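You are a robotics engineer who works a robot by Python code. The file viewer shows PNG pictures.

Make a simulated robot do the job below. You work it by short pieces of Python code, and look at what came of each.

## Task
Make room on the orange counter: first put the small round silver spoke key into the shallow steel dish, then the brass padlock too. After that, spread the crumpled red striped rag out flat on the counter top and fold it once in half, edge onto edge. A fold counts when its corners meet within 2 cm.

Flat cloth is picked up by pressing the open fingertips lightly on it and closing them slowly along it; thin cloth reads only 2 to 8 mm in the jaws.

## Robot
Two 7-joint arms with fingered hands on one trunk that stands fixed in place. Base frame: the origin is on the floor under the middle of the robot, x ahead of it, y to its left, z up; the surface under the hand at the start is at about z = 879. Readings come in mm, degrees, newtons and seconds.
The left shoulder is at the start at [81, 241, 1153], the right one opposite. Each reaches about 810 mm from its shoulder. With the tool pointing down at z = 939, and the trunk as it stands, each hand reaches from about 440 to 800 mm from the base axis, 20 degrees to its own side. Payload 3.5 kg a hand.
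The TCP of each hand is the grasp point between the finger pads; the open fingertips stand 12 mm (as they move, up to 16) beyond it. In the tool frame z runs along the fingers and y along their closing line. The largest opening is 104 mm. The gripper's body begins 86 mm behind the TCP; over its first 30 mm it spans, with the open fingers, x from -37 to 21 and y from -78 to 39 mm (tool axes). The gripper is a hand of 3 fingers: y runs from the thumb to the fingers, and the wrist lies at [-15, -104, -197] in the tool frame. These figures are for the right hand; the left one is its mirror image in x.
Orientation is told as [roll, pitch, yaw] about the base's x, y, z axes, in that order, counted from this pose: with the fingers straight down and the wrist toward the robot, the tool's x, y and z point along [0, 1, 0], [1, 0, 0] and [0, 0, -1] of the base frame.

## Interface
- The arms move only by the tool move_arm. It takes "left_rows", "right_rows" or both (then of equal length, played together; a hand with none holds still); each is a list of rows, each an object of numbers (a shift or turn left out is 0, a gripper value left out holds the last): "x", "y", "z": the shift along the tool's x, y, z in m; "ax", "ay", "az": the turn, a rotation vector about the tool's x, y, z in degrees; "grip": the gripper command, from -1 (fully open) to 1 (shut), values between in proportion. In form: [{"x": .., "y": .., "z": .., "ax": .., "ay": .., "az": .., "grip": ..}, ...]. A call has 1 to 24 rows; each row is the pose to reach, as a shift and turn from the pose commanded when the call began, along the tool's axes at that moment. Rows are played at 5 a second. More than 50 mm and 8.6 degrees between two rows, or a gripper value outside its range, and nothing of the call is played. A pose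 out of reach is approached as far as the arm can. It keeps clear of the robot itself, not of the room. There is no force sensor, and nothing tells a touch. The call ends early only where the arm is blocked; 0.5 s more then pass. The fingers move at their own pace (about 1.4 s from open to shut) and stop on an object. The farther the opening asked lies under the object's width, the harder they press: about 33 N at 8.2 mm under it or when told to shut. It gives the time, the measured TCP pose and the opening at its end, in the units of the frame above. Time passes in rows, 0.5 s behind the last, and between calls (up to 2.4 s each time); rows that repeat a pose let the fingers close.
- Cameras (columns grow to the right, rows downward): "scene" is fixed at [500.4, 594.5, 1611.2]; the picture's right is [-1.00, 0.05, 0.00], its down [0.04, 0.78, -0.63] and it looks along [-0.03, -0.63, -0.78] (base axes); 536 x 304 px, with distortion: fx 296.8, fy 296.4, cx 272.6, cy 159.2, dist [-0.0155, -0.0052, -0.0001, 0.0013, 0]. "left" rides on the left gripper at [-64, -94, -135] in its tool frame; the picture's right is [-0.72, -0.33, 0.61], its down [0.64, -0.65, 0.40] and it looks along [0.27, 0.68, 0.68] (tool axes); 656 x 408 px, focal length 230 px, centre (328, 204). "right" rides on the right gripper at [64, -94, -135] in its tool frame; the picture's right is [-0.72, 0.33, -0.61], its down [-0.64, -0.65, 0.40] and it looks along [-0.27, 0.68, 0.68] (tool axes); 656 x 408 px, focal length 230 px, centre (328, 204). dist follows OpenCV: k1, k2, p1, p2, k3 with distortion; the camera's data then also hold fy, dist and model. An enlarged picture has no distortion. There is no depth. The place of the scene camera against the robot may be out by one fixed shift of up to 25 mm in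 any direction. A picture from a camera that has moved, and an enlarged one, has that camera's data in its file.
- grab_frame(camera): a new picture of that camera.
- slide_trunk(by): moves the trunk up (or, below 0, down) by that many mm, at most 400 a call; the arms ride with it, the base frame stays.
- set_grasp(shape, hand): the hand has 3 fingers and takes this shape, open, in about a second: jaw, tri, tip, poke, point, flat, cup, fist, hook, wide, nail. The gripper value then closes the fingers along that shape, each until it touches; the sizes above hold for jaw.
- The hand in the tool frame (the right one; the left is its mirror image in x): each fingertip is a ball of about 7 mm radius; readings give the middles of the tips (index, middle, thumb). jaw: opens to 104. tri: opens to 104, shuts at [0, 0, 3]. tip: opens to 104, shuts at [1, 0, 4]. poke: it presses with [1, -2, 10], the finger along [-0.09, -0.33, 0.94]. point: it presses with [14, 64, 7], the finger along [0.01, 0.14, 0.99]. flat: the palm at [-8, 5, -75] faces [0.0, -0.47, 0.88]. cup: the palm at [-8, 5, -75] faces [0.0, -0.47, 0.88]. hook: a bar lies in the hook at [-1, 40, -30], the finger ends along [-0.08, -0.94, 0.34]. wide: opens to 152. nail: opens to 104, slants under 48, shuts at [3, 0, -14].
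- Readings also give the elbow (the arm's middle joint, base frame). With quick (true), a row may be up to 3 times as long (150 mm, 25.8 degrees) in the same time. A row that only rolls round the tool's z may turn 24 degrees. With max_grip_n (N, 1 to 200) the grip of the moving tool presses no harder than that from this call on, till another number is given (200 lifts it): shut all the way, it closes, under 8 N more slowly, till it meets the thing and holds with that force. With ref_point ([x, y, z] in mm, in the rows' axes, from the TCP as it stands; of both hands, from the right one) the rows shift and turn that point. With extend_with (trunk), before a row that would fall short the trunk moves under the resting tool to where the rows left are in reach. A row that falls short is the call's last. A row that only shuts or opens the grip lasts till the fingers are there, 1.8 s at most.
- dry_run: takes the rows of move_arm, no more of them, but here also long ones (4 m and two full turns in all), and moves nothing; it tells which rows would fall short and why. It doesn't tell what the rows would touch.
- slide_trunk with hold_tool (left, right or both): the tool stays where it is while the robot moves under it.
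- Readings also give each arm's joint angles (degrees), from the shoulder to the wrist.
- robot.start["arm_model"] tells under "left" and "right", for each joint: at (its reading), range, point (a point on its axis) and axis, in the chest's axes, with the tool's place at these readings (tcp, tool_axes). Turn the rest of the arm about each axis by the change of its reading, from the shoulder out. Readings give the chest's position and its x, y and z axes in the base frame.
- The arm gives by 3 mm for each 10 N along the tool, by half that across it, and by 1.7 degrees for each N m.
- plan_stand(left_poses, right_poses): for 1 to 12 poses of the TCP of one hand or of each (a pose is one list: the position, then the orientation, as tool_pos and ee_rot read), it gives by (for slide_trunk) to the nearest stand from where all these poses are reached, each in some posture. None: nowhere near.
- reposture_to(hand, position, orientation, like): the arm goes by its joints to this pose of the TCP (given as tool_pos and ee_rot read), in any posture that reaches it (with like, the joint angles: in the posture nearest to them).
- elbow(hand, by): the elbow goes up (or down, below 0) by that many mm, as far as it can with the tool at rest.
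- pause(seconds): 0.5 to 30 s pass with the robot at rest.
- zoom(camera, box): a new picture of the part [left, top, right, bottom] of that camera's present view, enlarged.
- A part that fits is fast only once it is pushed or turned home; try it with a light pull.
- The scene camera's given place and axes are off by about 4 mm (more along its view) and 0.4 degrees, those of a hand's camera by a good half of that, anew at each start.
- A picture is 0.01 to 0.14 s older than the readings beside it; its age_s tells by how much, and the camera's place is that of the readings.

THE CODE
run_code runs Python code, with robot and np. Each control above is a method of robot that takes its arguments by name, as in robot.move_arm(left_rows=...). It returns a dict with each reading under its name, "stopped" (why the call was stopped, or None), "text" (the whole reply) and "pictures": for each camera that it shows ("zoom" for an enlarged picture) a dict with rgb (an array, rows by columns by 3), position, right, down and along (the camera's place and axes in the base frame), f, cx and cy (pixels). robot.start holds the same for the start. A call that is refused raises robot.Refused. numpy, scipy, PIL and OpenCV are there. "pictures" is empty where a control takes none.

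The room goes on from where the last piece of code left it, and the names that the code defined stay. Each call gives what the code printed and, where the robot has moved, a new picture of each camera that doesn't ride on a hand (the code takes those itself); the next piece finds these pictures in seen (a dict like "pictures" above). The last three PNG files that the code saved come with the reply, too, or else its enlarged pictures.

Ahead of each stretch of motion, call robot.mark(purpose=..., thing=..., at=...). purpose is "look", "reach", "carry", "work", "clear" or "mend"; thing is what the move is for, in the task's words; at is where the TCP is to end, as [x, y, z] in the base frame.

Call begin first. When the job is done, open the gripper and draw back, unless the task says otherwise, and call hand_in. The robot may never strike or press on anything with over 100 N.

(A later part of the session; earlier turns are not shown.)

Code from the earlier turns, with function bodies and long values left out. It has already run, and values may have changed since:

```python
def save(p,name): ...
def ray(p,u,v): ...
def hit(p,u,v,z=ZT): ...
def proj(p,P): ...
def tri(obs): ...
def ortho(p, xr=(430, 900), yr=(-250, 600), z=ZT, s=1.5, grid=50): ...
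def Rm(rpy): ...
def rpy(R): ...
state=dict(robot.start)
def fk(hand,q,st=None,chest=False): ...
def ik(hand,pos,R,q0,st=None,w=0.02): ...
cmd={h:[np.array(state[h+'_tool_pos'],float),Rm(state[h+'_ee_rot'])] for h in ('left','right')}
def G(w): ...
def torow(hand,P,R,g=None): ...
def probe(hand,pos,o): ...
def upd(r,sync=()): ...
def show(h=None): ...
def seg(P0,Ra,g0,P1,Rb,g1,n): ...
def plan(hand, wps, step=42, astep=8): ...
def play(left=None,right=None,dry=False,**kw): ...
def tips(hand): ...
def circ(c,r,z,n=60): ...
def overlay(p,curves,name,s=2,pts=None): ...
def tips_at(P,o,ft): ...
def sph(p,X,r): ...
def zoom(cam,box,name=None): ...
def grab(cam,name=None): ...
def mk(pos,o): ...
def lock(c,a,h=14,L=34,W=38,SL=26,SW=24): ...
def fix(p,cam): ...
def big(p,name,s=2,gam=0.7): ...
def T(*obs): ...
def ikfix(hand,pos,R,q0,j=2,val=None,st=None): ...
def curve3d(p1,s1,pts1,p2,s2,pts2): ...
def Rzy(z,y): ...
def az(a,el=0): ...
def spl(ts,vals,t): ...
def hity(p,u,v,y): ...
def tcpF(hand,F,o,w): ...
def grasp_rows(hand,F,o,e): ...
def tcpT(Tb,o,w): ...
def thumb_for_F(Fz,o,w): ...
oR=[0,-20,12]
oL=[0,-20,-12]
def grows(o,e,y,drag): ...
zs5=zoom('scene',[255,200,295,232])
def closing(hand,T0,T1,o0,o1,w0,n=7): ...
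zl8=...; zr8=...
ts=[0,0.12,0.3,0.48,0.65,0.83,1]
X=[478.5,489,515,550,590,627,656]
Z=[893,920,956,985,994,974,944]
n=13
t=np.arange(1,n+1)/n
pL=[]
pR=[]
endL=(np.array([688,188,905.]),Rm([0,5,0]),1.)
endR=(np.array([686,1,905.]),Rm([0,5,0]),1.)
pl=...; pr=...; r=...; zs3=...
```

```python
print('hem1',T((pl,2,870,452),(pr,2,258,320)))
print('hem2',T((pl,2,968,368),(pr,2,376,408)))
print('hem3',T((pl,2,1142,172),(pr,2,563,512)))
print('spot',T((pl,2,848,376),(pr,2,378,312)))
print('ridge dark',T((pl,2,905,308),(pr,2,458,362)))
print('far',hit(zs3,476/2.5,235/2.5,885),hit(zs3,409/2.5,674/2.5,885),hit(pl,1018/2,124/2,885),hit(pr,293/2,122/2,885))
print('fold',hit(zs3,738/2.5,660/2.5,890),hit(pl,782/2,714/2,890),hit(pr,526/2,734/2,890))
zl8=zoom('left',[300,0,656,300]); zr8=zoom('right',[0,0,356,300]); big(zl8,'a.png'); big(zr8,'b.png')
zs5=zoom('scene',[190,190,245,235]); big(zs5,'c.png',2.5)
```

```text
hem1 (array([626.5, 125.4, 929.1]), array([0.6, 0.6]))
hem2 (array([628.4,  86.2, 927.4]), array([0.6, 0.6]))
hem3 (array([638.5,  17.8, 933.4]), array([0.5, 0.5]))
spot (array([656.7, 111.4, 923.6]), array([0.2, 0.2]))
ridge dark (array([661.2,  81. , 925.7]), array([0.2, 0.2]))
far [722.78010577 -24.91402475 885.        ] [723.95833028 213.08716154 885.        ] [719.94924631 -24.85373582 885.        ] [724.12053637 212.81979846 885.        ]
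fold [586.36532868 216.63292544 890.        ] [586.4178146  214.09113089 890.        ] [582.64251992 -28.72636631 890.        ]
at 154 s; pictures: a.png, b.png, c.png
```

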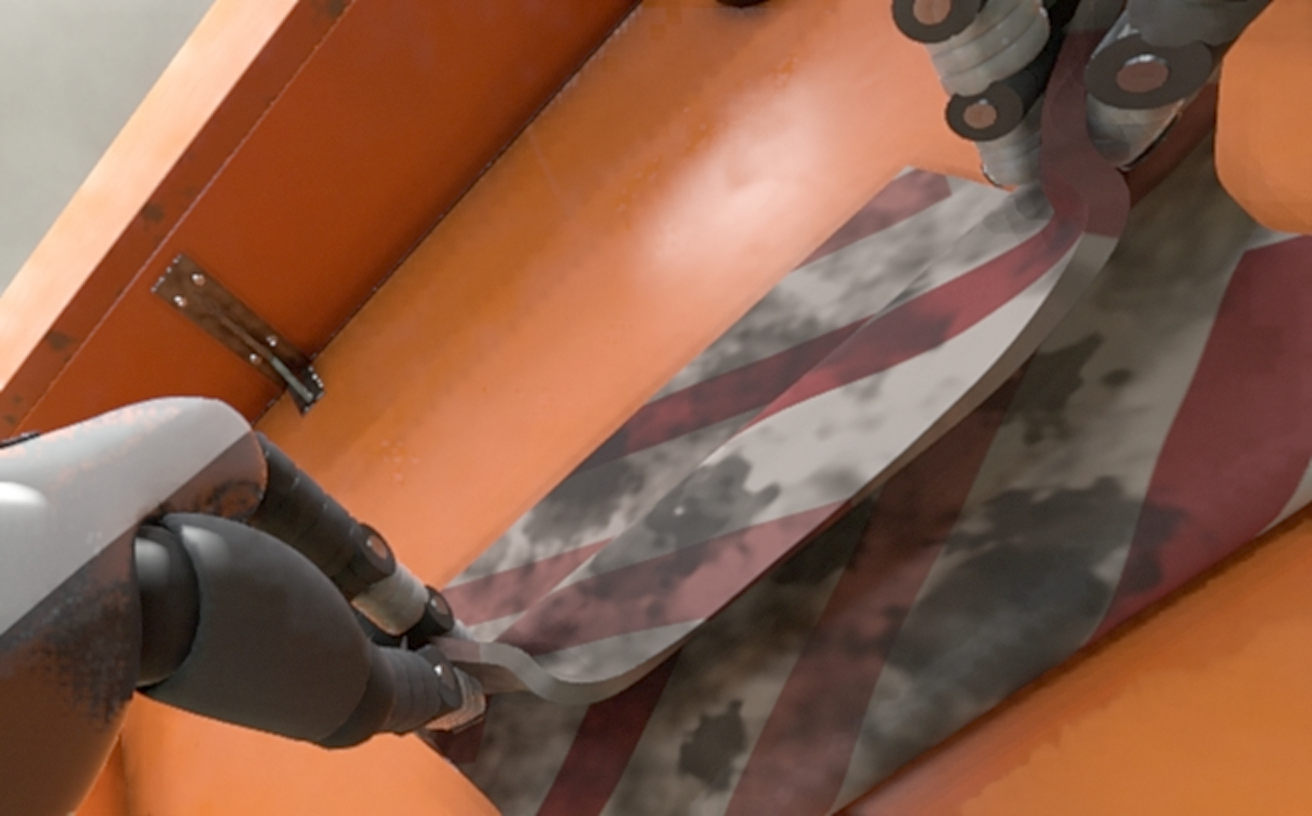

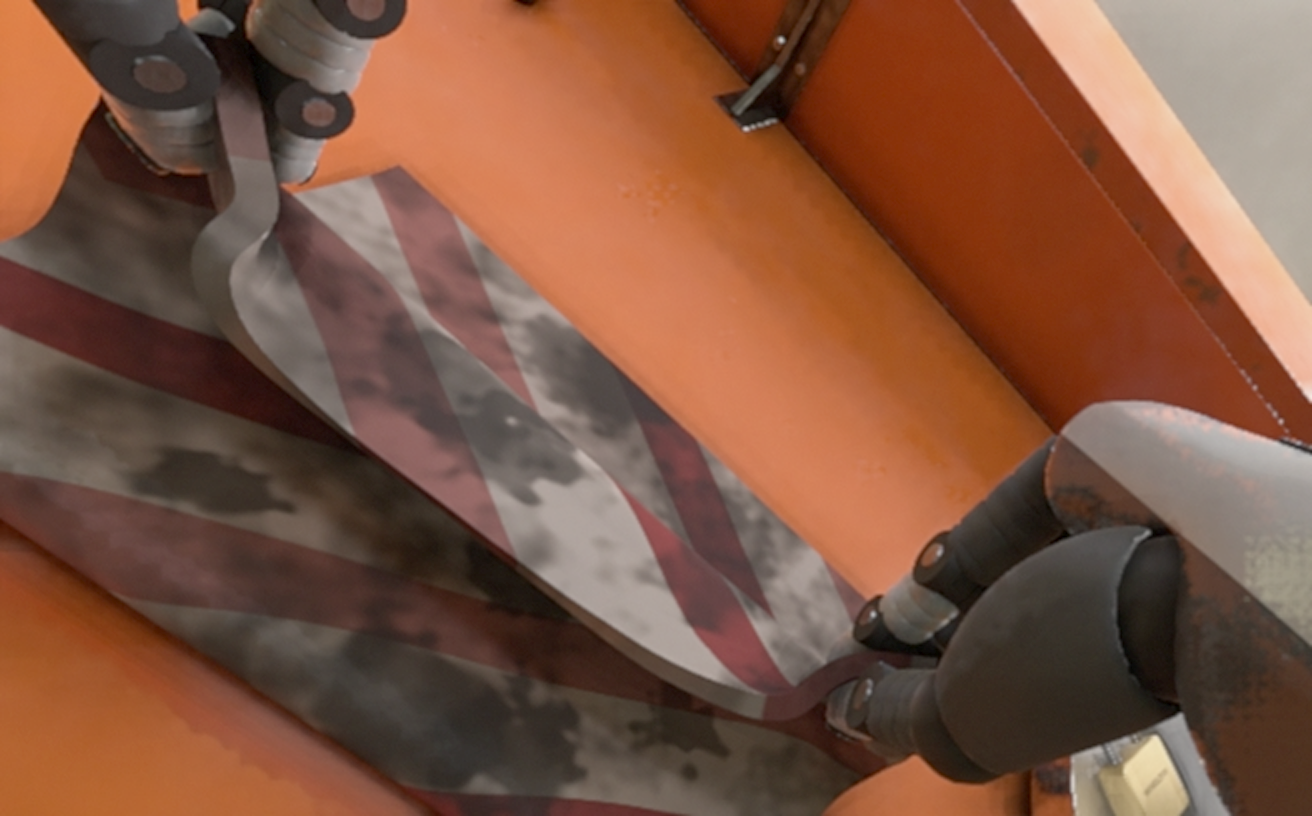

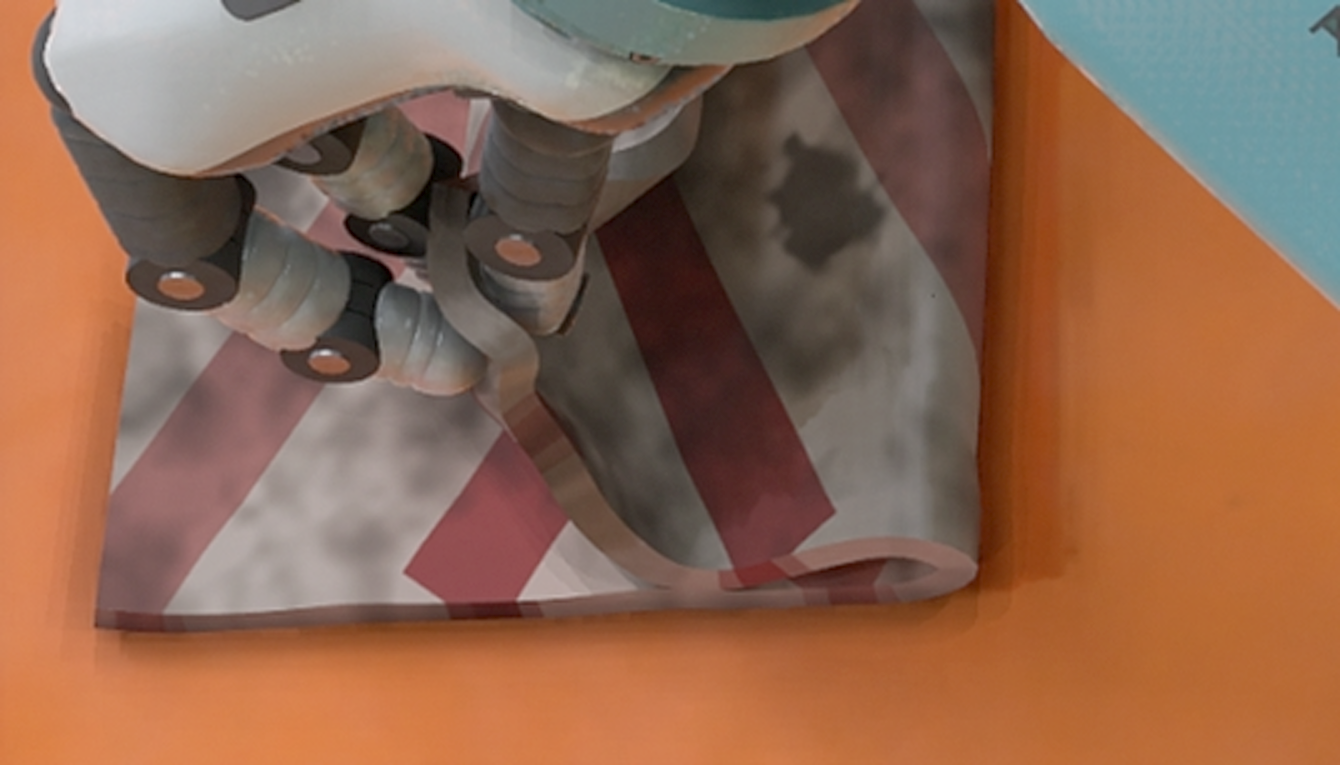

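```python
print('L tip',T((zs5,2.5,436,186),(zr8,2,243,45)))
n=7
pL=plan('left',[([672,191,932],[-42,14,0],None,n)]); pR=plan('right',[([670,-2,932],[42,14,0],None,n)])
r=play(left=pL+[(np.array([690,192,908.]),Rm([-42,14,0]),1.)],right=pR+[(np.array([688,-3,908.]),Rm([42,14,0]),1.)],dry=True)
if 'every row' in r['text']:
    r=play(left=pL,right=pR)
    print(state['left_fingertips'],state['right_fingertips'])
    pl=grab('left'); pr=grab('right'); zs3=zoom('scene',[160,130,270,240]); big(pl,'a.png'); big(pr,'b.png'); big(zs3,'c.png',2.5)
```

```text
L tip (array([660.5, 184.6, 959.7]), array([0., 0.]))
DRY 8 every row is in reach
left fingertips at the last pose, as now bent (base frame): [[693.0, 185.0, 909.0], [690.0, 197.0, 898.0], [681.0, 189.0, 908.0]]
right fingertips at the last pose, as now bent (base frame): [[690.0, 4.0, 910.0], [687.0, -9.0, 900.0], [680.0, -2.0, 909.0]]
left [671.0, 191.9, 931.4] [-42.5, 14.1, 0.0] w 0.0 q [95.3, 43.0, -79.4, 68.1, 105.4, -54.3, 37.0] elb [335.6, 426.6, 1079.3]
stopped None t 155.7 chest [79.2, 0.3, 1106.4] [0.9755, 0.0, -0.2202]
right [670.6, -2.7, 934.2] [42.0, 13.8, 0.0] w 0.0 q [92.5, 21.1, -73.9, 68.6, -99.1, 54.0, -116.8] elb [387.8, -322.4, 1056.5]
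stopped None t 155.7 chest [79.2, 0.3, 1106.4] [0.9755, 0.0, -0.2202]
[[-7.0, 3.9, 5.1], [10.4, 1.5, 3.1], [-0.4, -8.0, 4.2]] [[6.4, 2.7, 4.9], [-9.8, 1.2, 3.0], [-0.4, -8.2, 3.2]]
at 156 s; pictures: scene, a.png, b.png, c.png
```

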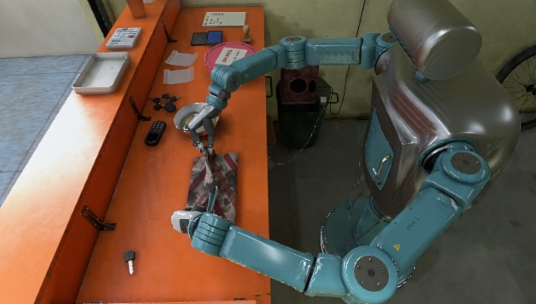

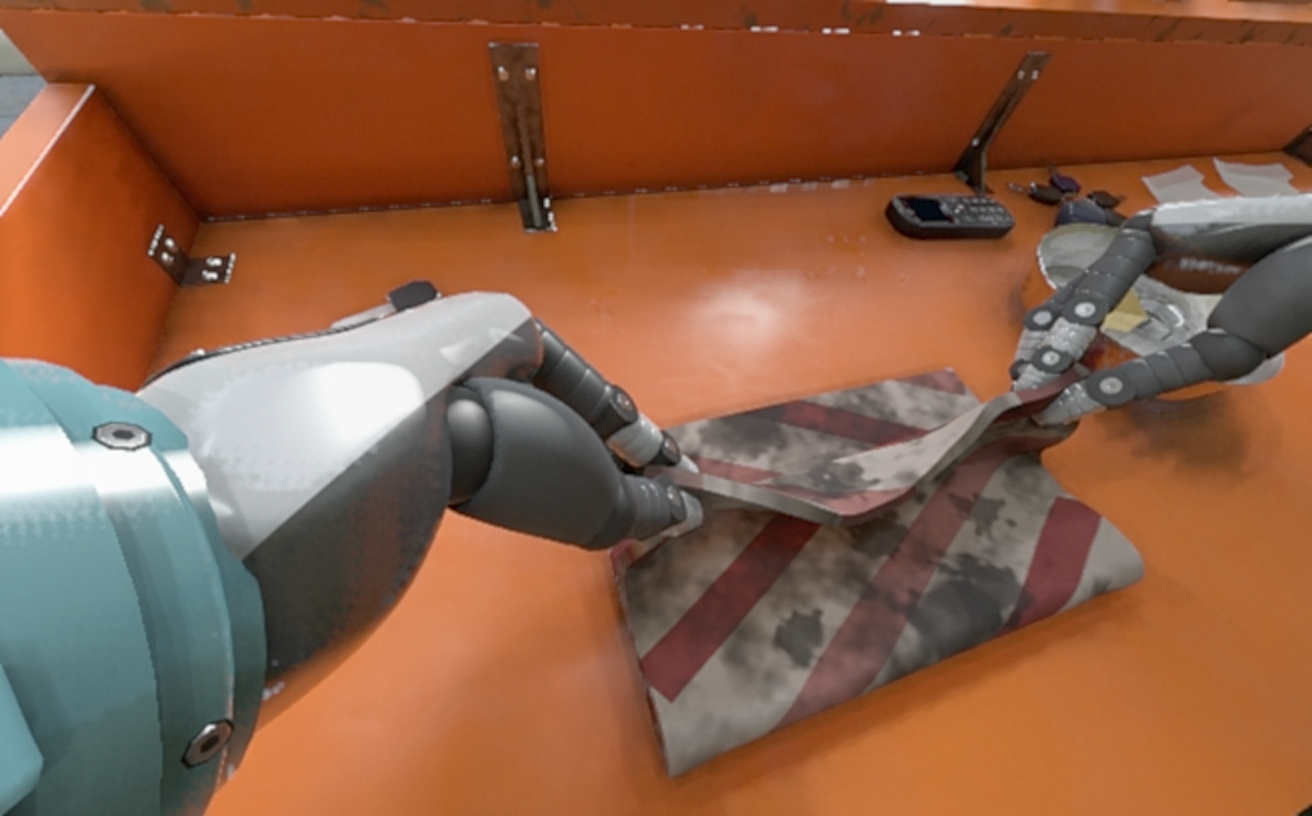

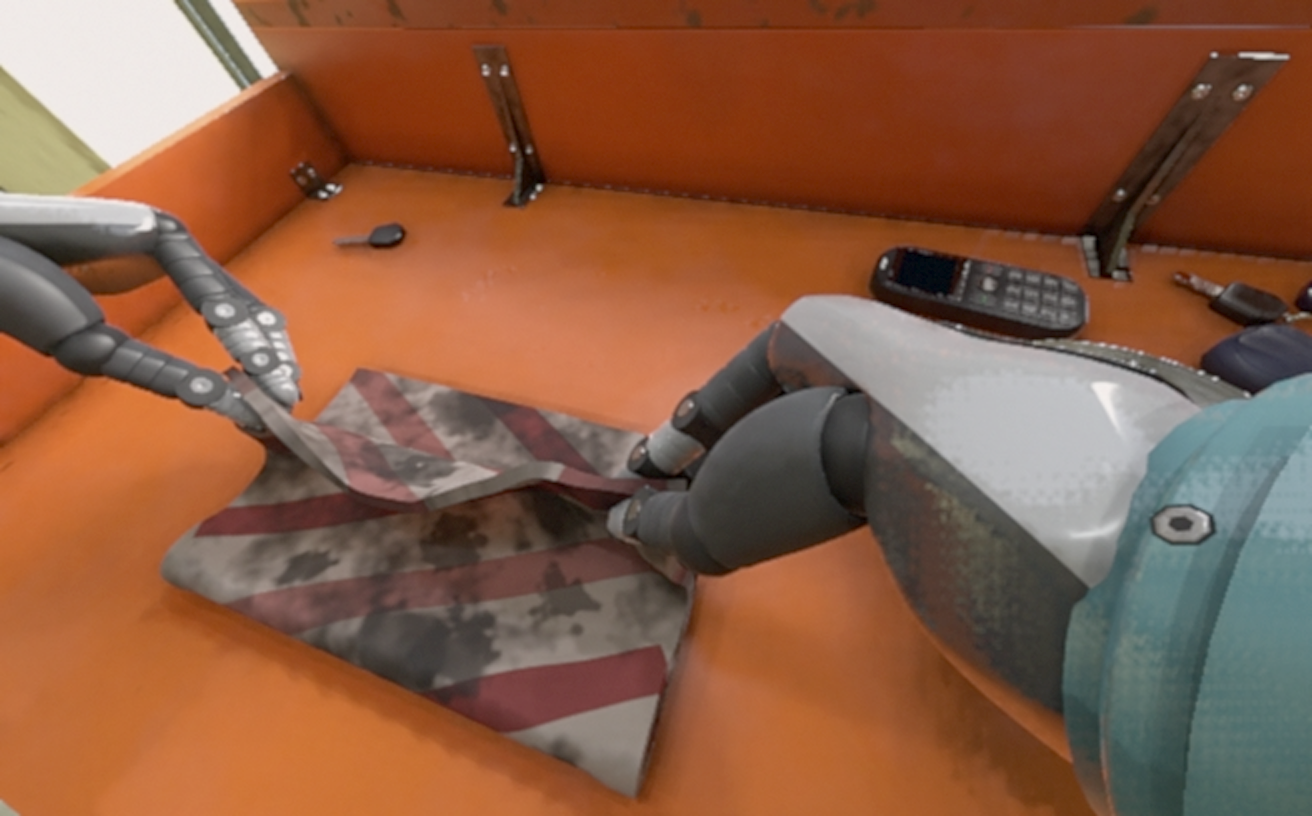

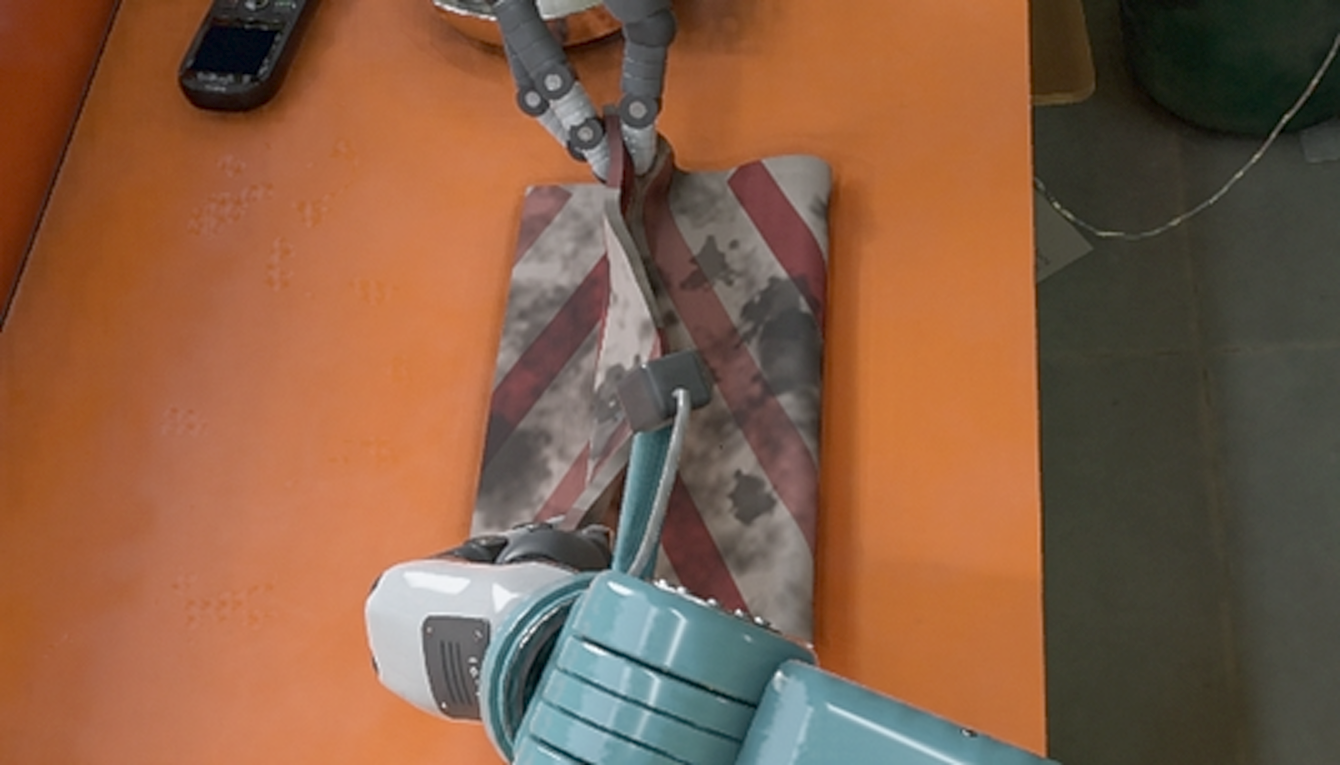

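```python
print('R tip',T((pl,2,1080,368),(zs3,2.5,612,106)),T((pl,2,1080,368),(pr,2,686,480)))
print('L tip',T((pl,2,642,470),(pr,2,232,371)))
print('hem dark',T((pl,2,1015,393),(pr,2,563,464)),'pale1',T((pl,2,910,490),(pr,2,420,500)),'pale2',T((pl,2,838,515),(pr,2,352,488)))
print('far',hit(zs3,527/2.5,186/2.5,885),hit(pl,951/2,368/2,885),hit(pr,358/2,368/2,885))
print('fold',hit(pl,671/2,775/2,890),hit(pr,637/2,795/2,890))
print('top dark L',hit(pl,670/2,702/2,893),'top dark R',hit(pr,660/2,646/2,893))
zl8=zoom('left',[300,150,580,330]); zr8=zoom('right',[76,150,356,330]); big(zl8,'a.png'); big(zr8,'b.png')
```

```text
R tip (array([674.3, -19.5, 943.1]), array([0.5, 0.5])) (array([677.1, -21.5, 942.7]), array([2., 2.]))
L tip (array([676.1, 201.3, 944.7]), array([0.8, 0.8]))
hem dark (array([672.1,  25. , 942.4]), array([1.1, 1.1])) pale1 (array([648.6,  87.5, 922.6]), array([0.6, 0.6])) pale2 (array([646.6, 123.7, 920.5]), array([0.7, 0.7]))
far [722.86994775 -25.31088433 885.        ] [720.69442883 -24.62370524 885.        ] [723.08655011 212.31928215 885.        ]
fold [586.24658123 213.54161724 890.        ] [584.00480832 -28.57743016 890.        ]
top dark L [606.75089085 207.28337503 893.        ] top dark R [629.78413793 -22.45022164 893.        ]
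at 156 s; pictures: a.png, b.png
```

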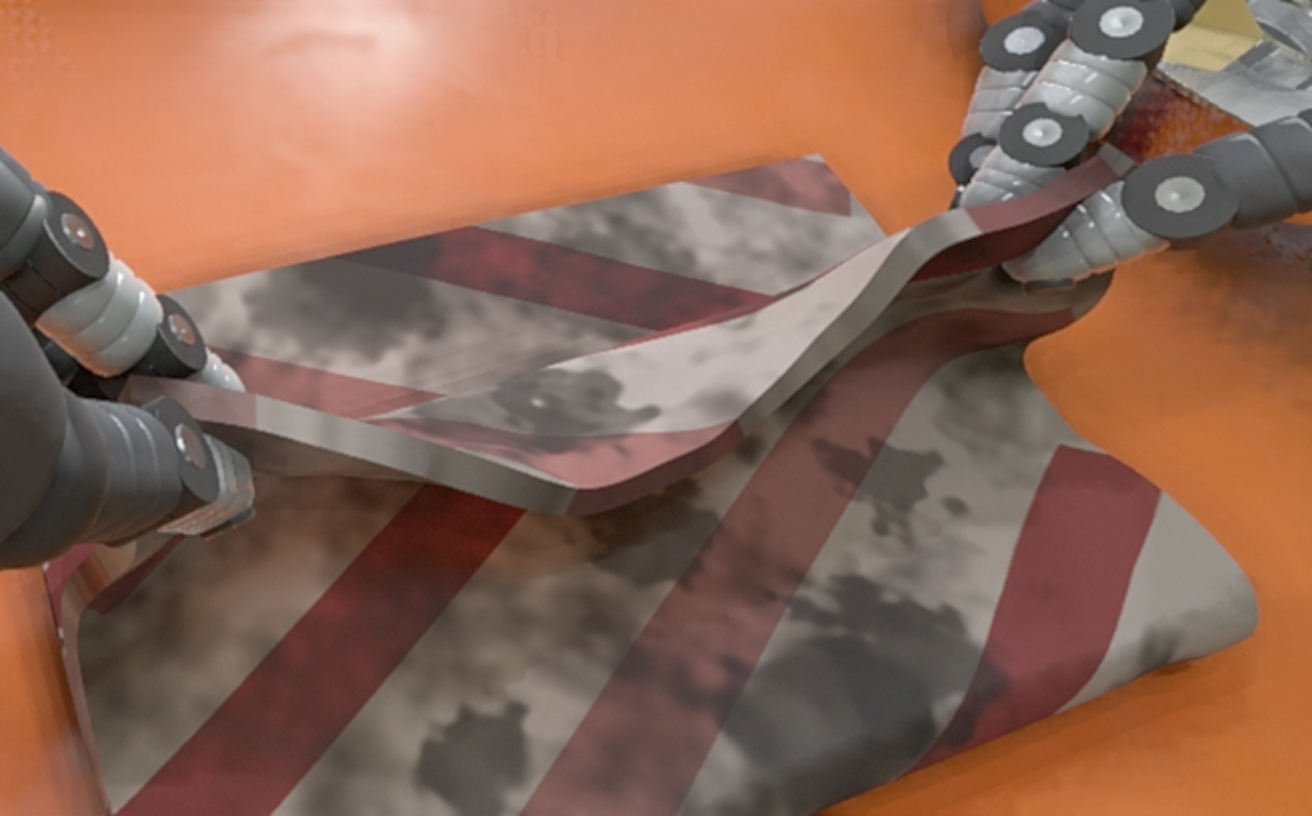

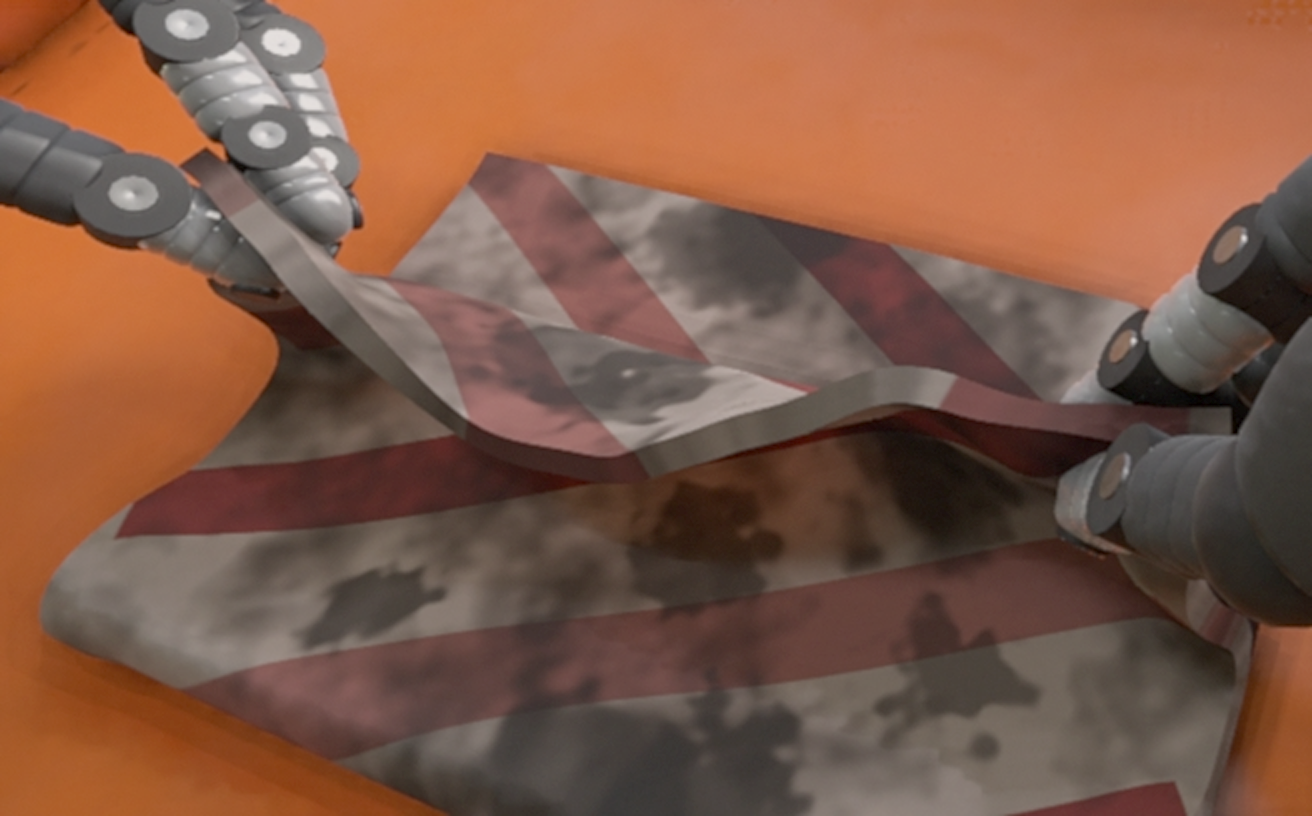

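```python
pL=plan('left',[([682,201,926],[-42,18,0],None,2),([698,201.5,912],[-42,18,0],None,3)])
pR=plan('right',[([679,-6.5,926],[42,18,0],None,2),([693,-6.5,911],[42,18,0],None,3)])
r=play(left=pL,right=pR,dry=True)
if 'every row' in r['text']:
    r=play(left=pL,right=pR)
    print(state['left_fingertips'],state['right_fingertips'],tips('left'),tips('right'))
    zl8=zoom('left',[280,150,600,400]); zr8=zoom('right',[56,150,376,400]); big(zl8,'a.png'); big(zr8,'b.png'); zs3=zoom('scene',[160,130,270,240]); big(zs3,'c.png',2.5)
```

```text
DRY 5 every row is in reach
left fingertips at the last pose, as now bent (base frame): [[701.0, 194.0, 912.0], [696.0, 207.0, 902.0], [689.0, 200.0, 912.0]]
right fingertips at the last pose, as now bent (base frame): [[695.0, 1.0, 913.0], [691.0, -13.0, 903.0], [685.0, -5.0, 912.0]]
left [696.9, 202.1, 912.6] [-42.1, 18.2, 0.1] w 0.0 q [94.7, 34.0, -77.6, 48.8, 108.9, -60.9, 27.2] elb [361.3, 385.8, 1068.9]
stopped None t 157.5 chest [79.4, 0.2, 1106.3] [0.9754, 0.0, -0.2204]
right [693.2, -6.8, 911.6] [42.2, 18.0, 0.1] w 0.0 q [91.9, 14.8, -72.2, 52.9, -92.9, 56.1, -127.8] elb [392.2, -292.3, 1058.0]
stopped None t 157.5 chest [79.4, 0.2, 1106.3] [0.9754, 0.0, -0.2204]
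[[-7.0, 3.9, 5.1], [10.4, 1.5, 3.1], [-0.4, -8.0, 4.2]] [[6.4, 2.7, 4.9], [-9.8, 1.2, 3.0], [-0.4, -8.2, 3.2]] [[700.90380164 193.4939682  912.24533248]
 [695.41897488 207.73564994 903.32282293]
 [688.4160992  198.97260591 912.39303746]] [[695.96058265   1.23741067 911.40197679]
 [691.6294442  -12.0474724  902.8548649 ]
 [684.58253817  -4.96185345 911.62385113]]
at 158 s; pictures: scene, a.png, b.png, c.png
```

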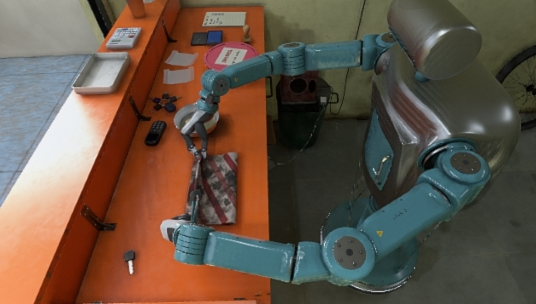

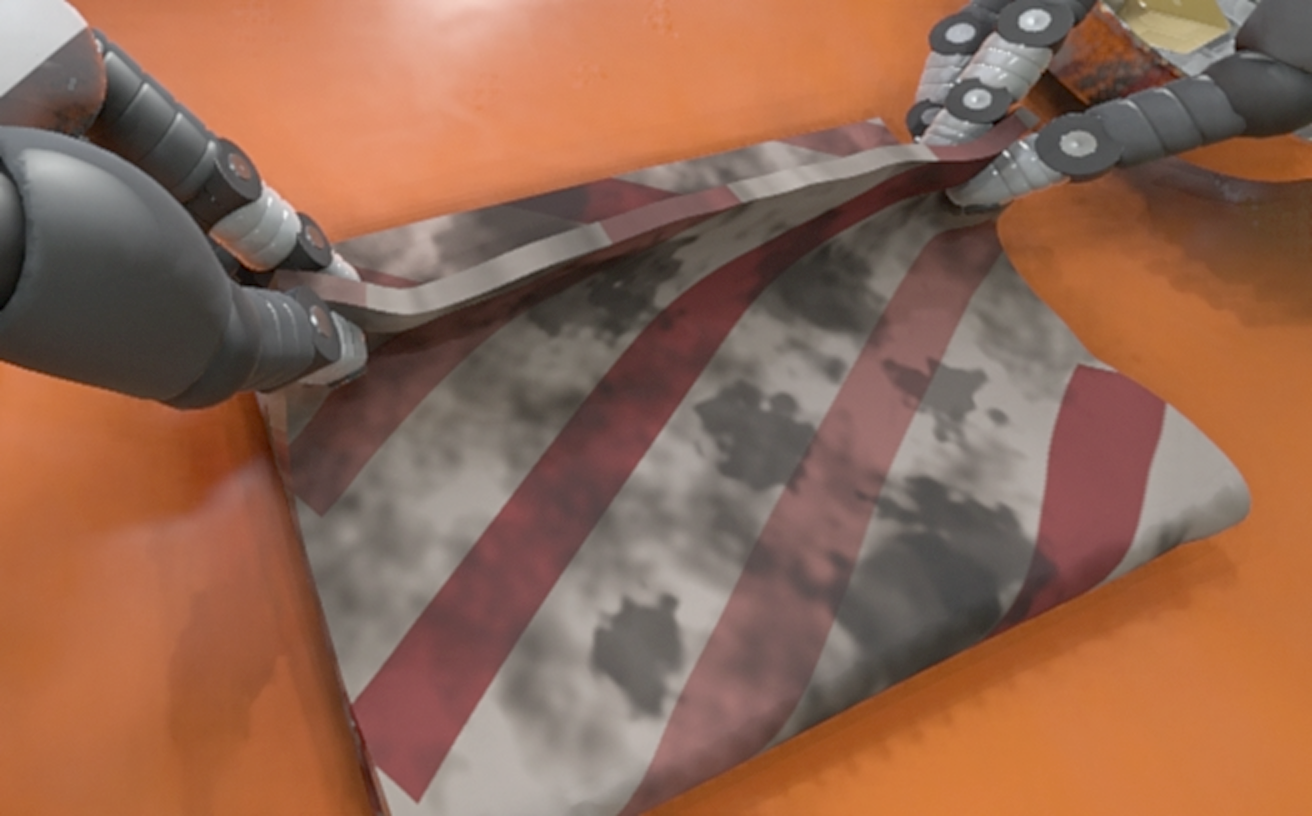

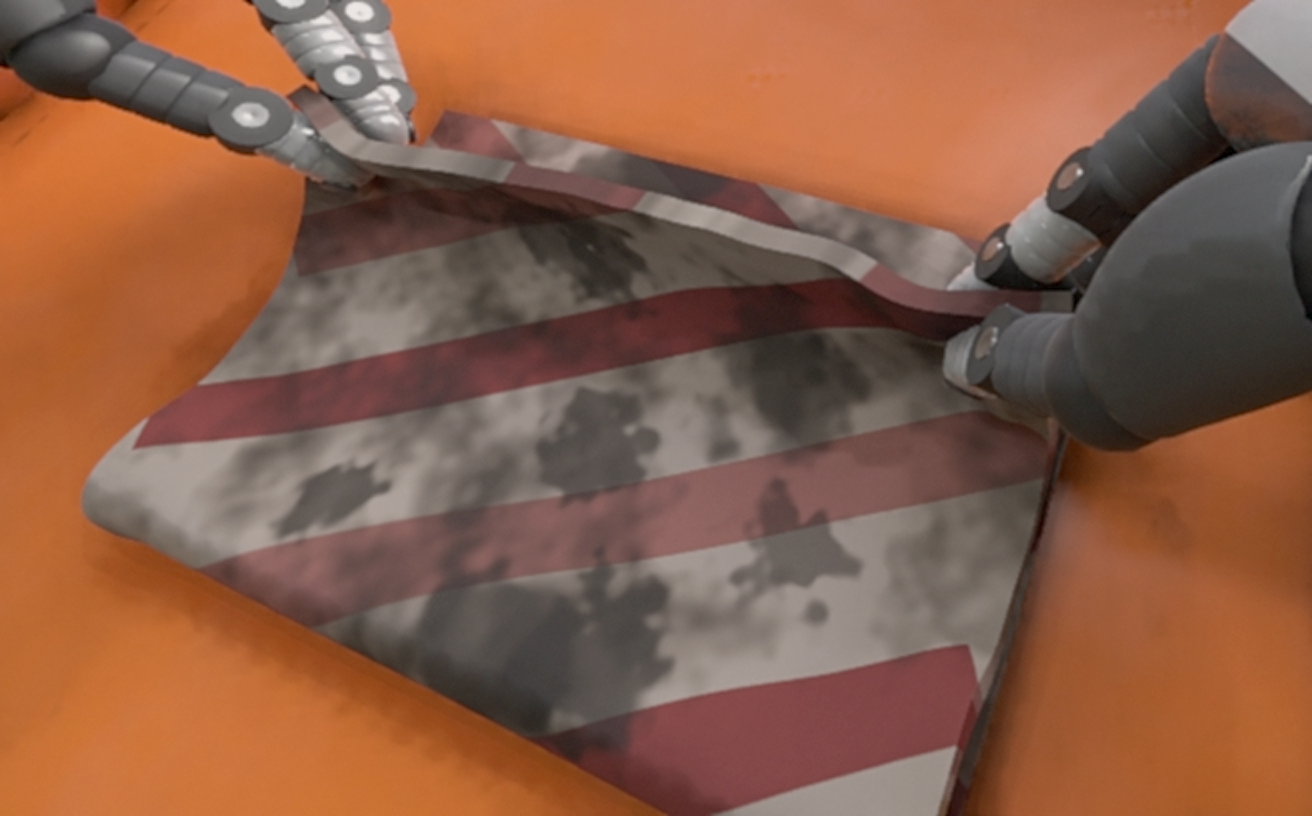

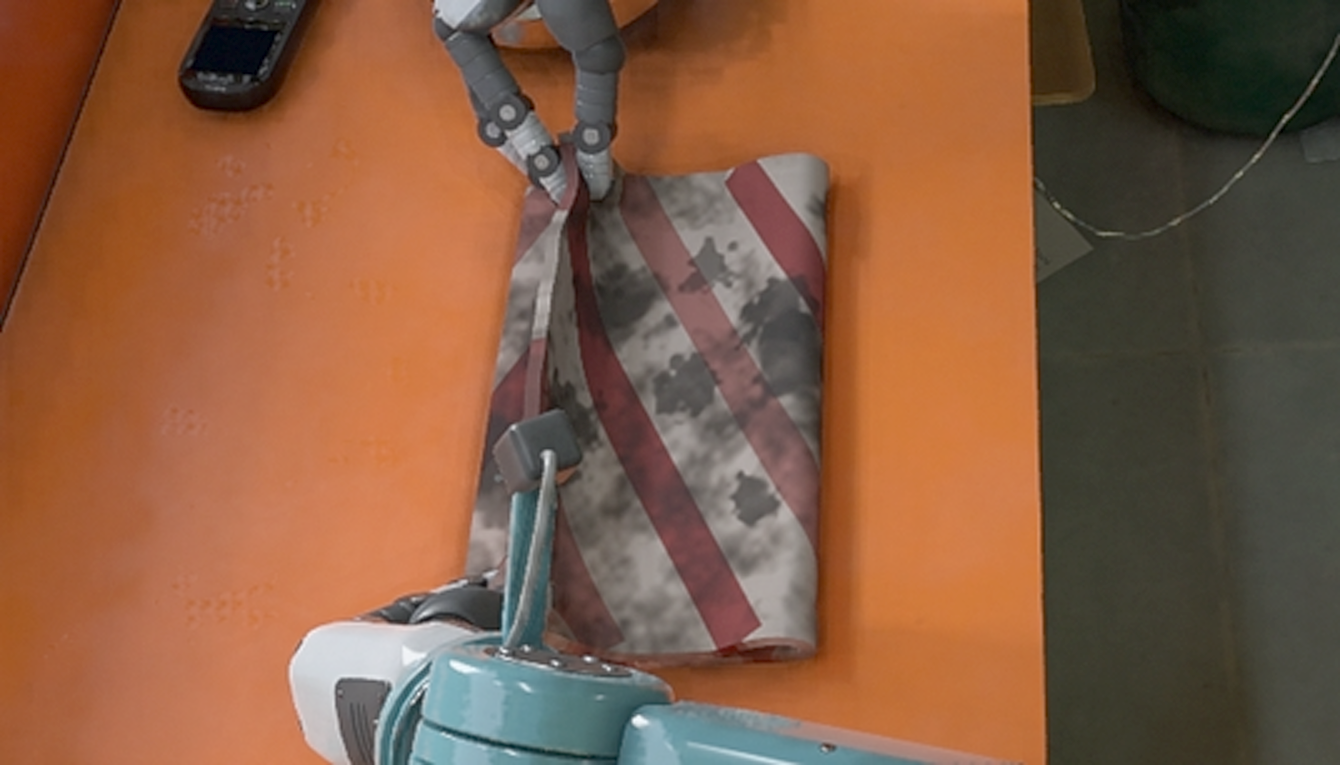

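```python
show()
print(cmd)
print(state.keys() if hasattr(state,'keys') else state)
z=zoom('scene',[160,130,270,240],'z0.png')
pl=grab('left','l0.png'); pr=grab('right','r0.png')
big(pl,'l0.png',2); big(pr,'r0.png',2)
```

```text
left [696.9, 202.1, 912.6] [-42.1, 18.2, 0.1] w 0.0 q [94.7, 34.0, -77.6, 48.8, 108.9, -60.9, 27.2] elb [361.3, 385.8, 1068.9]
right [693.2, -6.8, 911.6] [42.2, 18.0, 0.1] w 0.0 q [91.9, 14.8, -72.2, 52.9, -92.9, 56.1, -127.8] elb [392.2, -292.3, 1058.0]
stopped None t 157.5 chest [79.4, 0.2, 1106.3] [0.9754, 0.0, -0.2204]
{'left': [array([698. , 201.5, 912. ]), array([[-2.06772729e-01,  9.51056516e-01, -2.29644380e-01],
       [ 7.43144825e-01, -1.07552856e-16, -6.69130606e-01],
       [-6.36381023e-01, -3.09016994e-01, -7.06772729e-01]])], 'right': [array([693. ,  -6.5, 911. ]), array([[ 0.20677273,  0.95105652, -0.22964438],
       [ 0.74314483,  0.        ,  0.66913061],
       [ 0.63638102, -0.30901699, -0.70677273]])]}
dict_keys(['stopped', 'text', 'time_s', 'left_tool_pos', 'left_ee_rot', 'left_grip_width', 'left_shape', 'left_fingertips', 'left_joint angles', 'left_elbow', 'right_tool_pos', 'right_ee_rot', 'right_grip_width', 'right_shape', 'right_fingertips', 'right_joint angles', 'right_elbow', 'trunk travel left (down, up)', 'chest position', 'chest axes', 'pictures', 'arm_model', "left joints allow a turn about the tool's z of", "right joints allow a turn about the tool's z of"])
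at 158 s; pictures: z0.png, l0.png, r0.png
```

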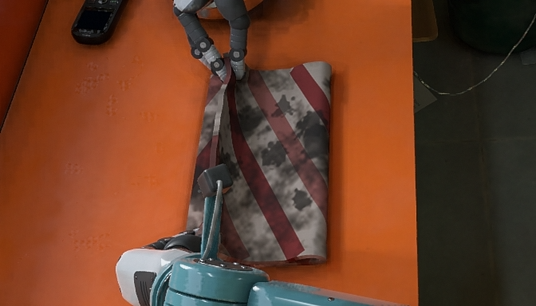

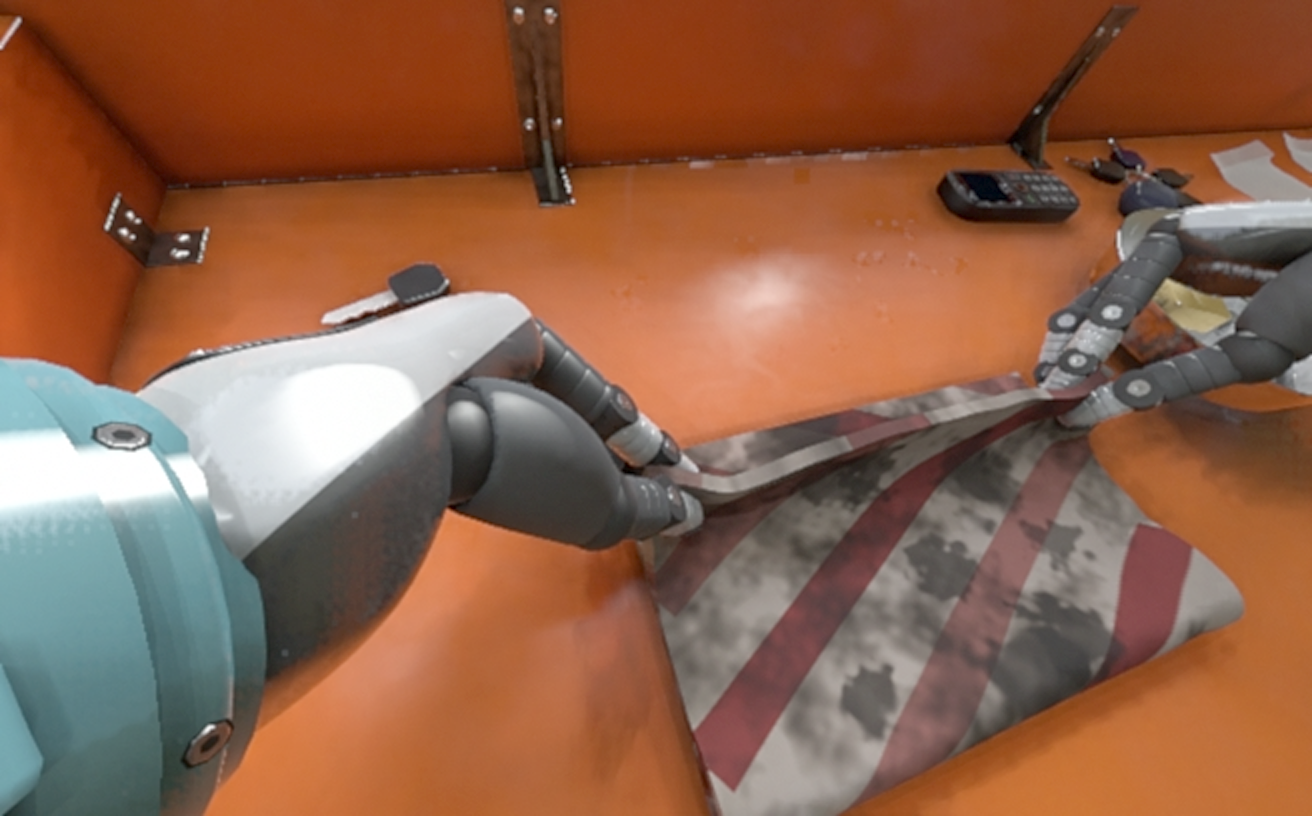

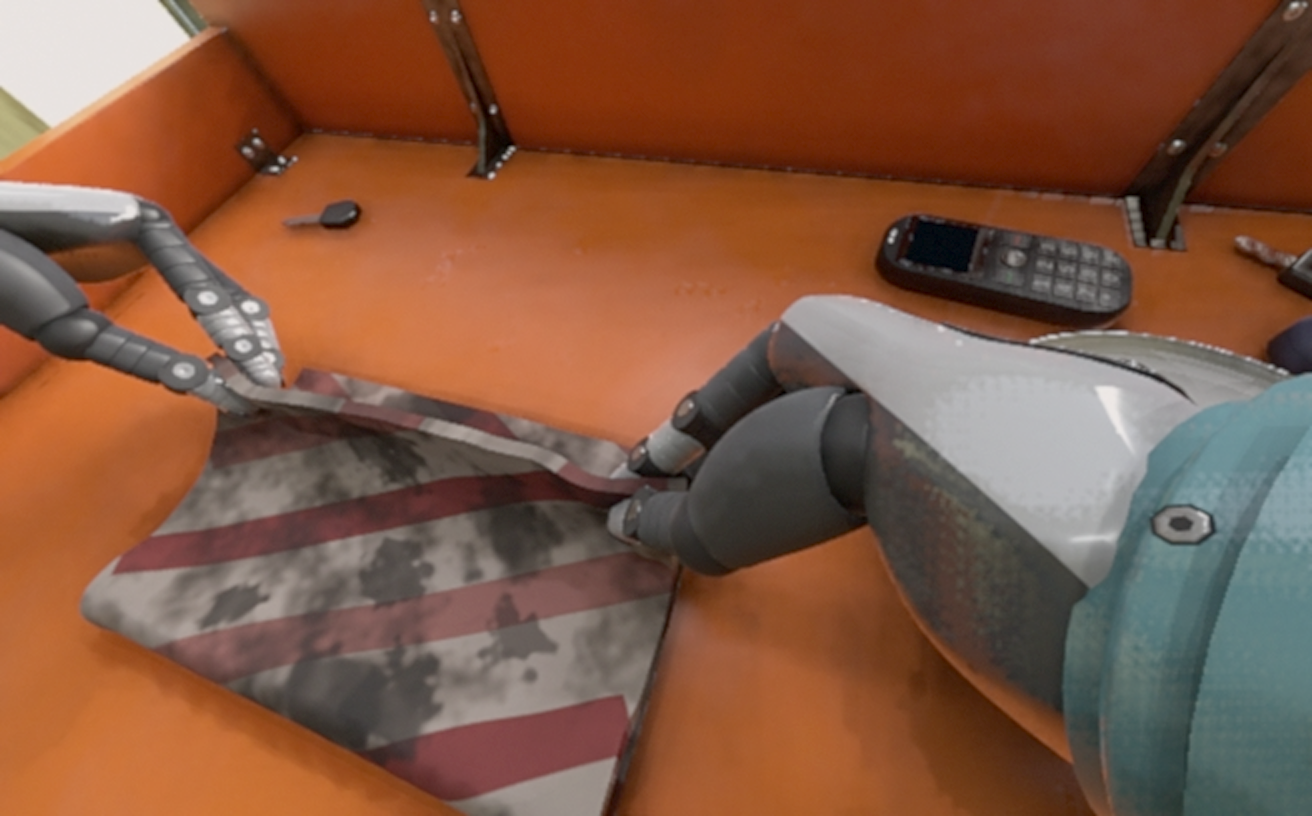

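```python
robot.mark(purpose='clear',thing='red striped rag',at=[696,-7,913])
L=plan('left',[([698,201.5,912],None,30,2),([700,202,914],[-42,12,0],66,3),(None,None,None,2)])
R=plan('right',[([693,-6.5,911],None,30,2),([696,-7,913],[42,12,0],66,3),(None,None,None,2)])
play(left=L,right=R)
print(tips('left').round(0),tips('right').round(0))
z=zoom('scene',[160,130,270,240],'z0.png')
pl=grab('left','l0.png'); pr=grab('right','r0.png')
big(pl,'l0.png',2); big(pr,'r0.png',2)
```

```text
left [698.7, 203.8, 914.5] [-42.3, 11.8, 0.0] w 63.4 q [92.8, 38.0, -76.6, 56.6, 106.8, -54.1, 27.5] elb [352.2, 404.9, 1066.4]
stopped None t 160.0 chest [79.3, 0.3, 1106.3] [0.9754, 0.0, -0.2204]
right [694.7, -6.9, 914.8] [42.3, 11.8, 0.1] w 62.7 q [90.9, 18.0, -73.3, 60.1, -97.6, 50.6, -124.6] elb [391.0, -305.4, 1050.2]
stopped None t 160.0 chest [79.3, 0.3, 1106.3] [0.9754, 0.0, -0.2204]
[[738. 196. 907.]
 [736. 210. 895.]
 [658. 202. 921.]] [[734.   0. 908.]
 [732. -12. 897.]
 [654.  -6. 920.]]
at 160 s; pictures: scene, z0.png, l0.png, r0.png
```

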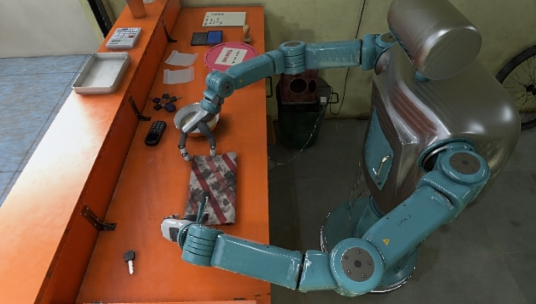

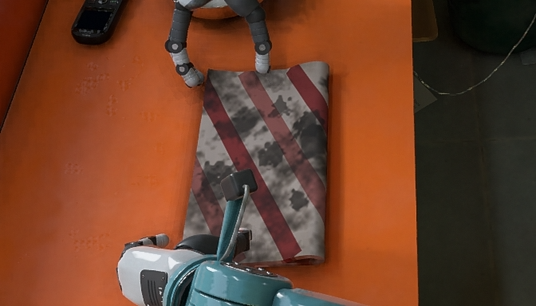

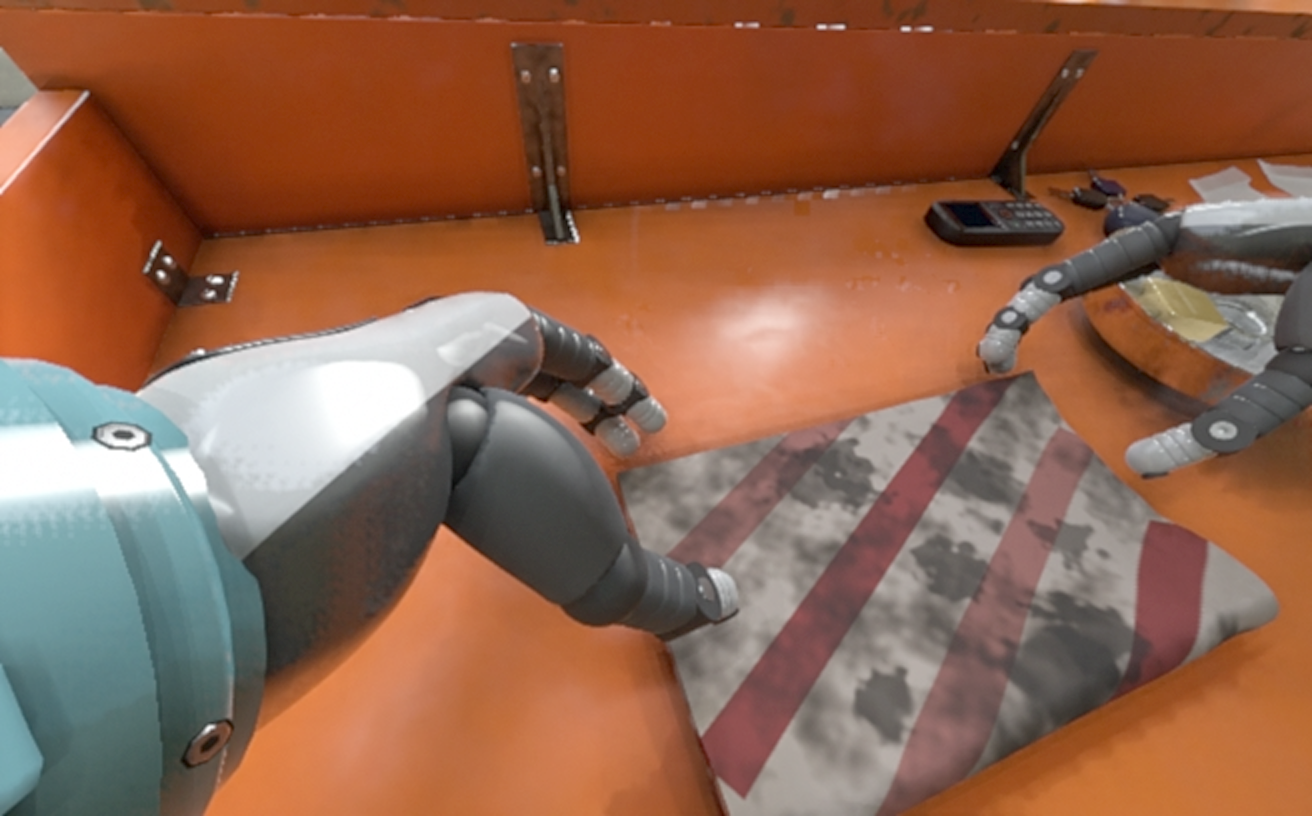

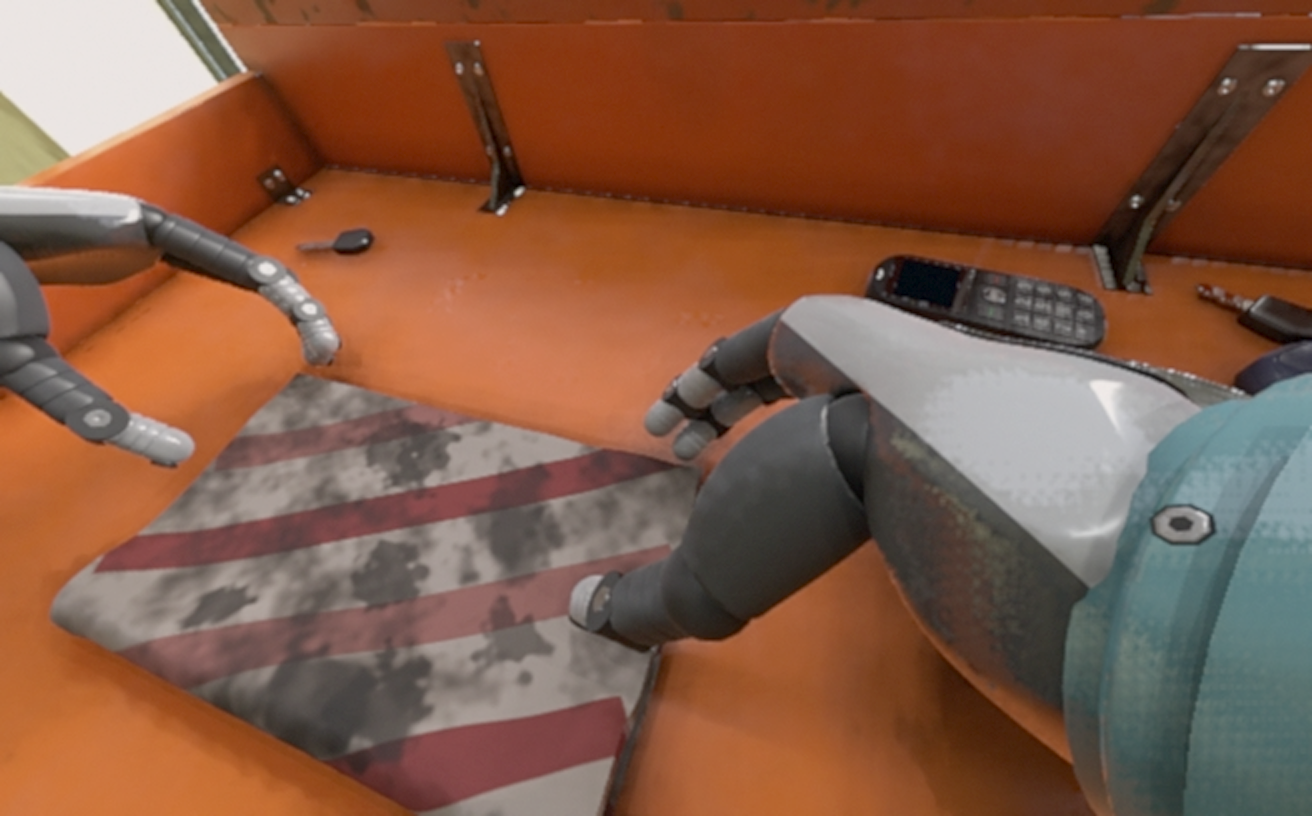

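```python
print('right corner',T((pl,2,1031,372),(pr,2,700,466)))
print('left corner',T((pl,2,615,474),(pr,2,301,374)))
for zz in (886,890):
    print(zz,hit(pl,1031/2,372/2,zz),hit(pr,700/2,466/2,zz),hit(pl,615/2,474/2,zz),hit(pr,301/2,374/2,zz))
a=zoom('left',[280,205,360,265],'a.png'); b=zoom('right',[310,205,390,265],'b.png'); c=zoom('scene',[175,145,215,170],'c.png')
```

```text
right corner (array([722.3, -24. , 896.2]), array([0.4, 0.4]))
left corner (array([725.2, 215.9, 887.7]), array([1.3, 1.3]))
886 [726.75743455 -39.16789483 886.        ] [728.0477549  -22.26884992 886.        ] [727.51414044 215.58242177 886.        ] [724.55194694 217.54868869 886.        ]
890 [724.81127818 -33.10147481 890.        ] [725.97760901 -22.91747087 890.        ] [725.55183667 216.21270395 890.        ] [722.55730446 211.72042328 890.        ]
at 160 s; pictures: a.png, b.png, c.png
```

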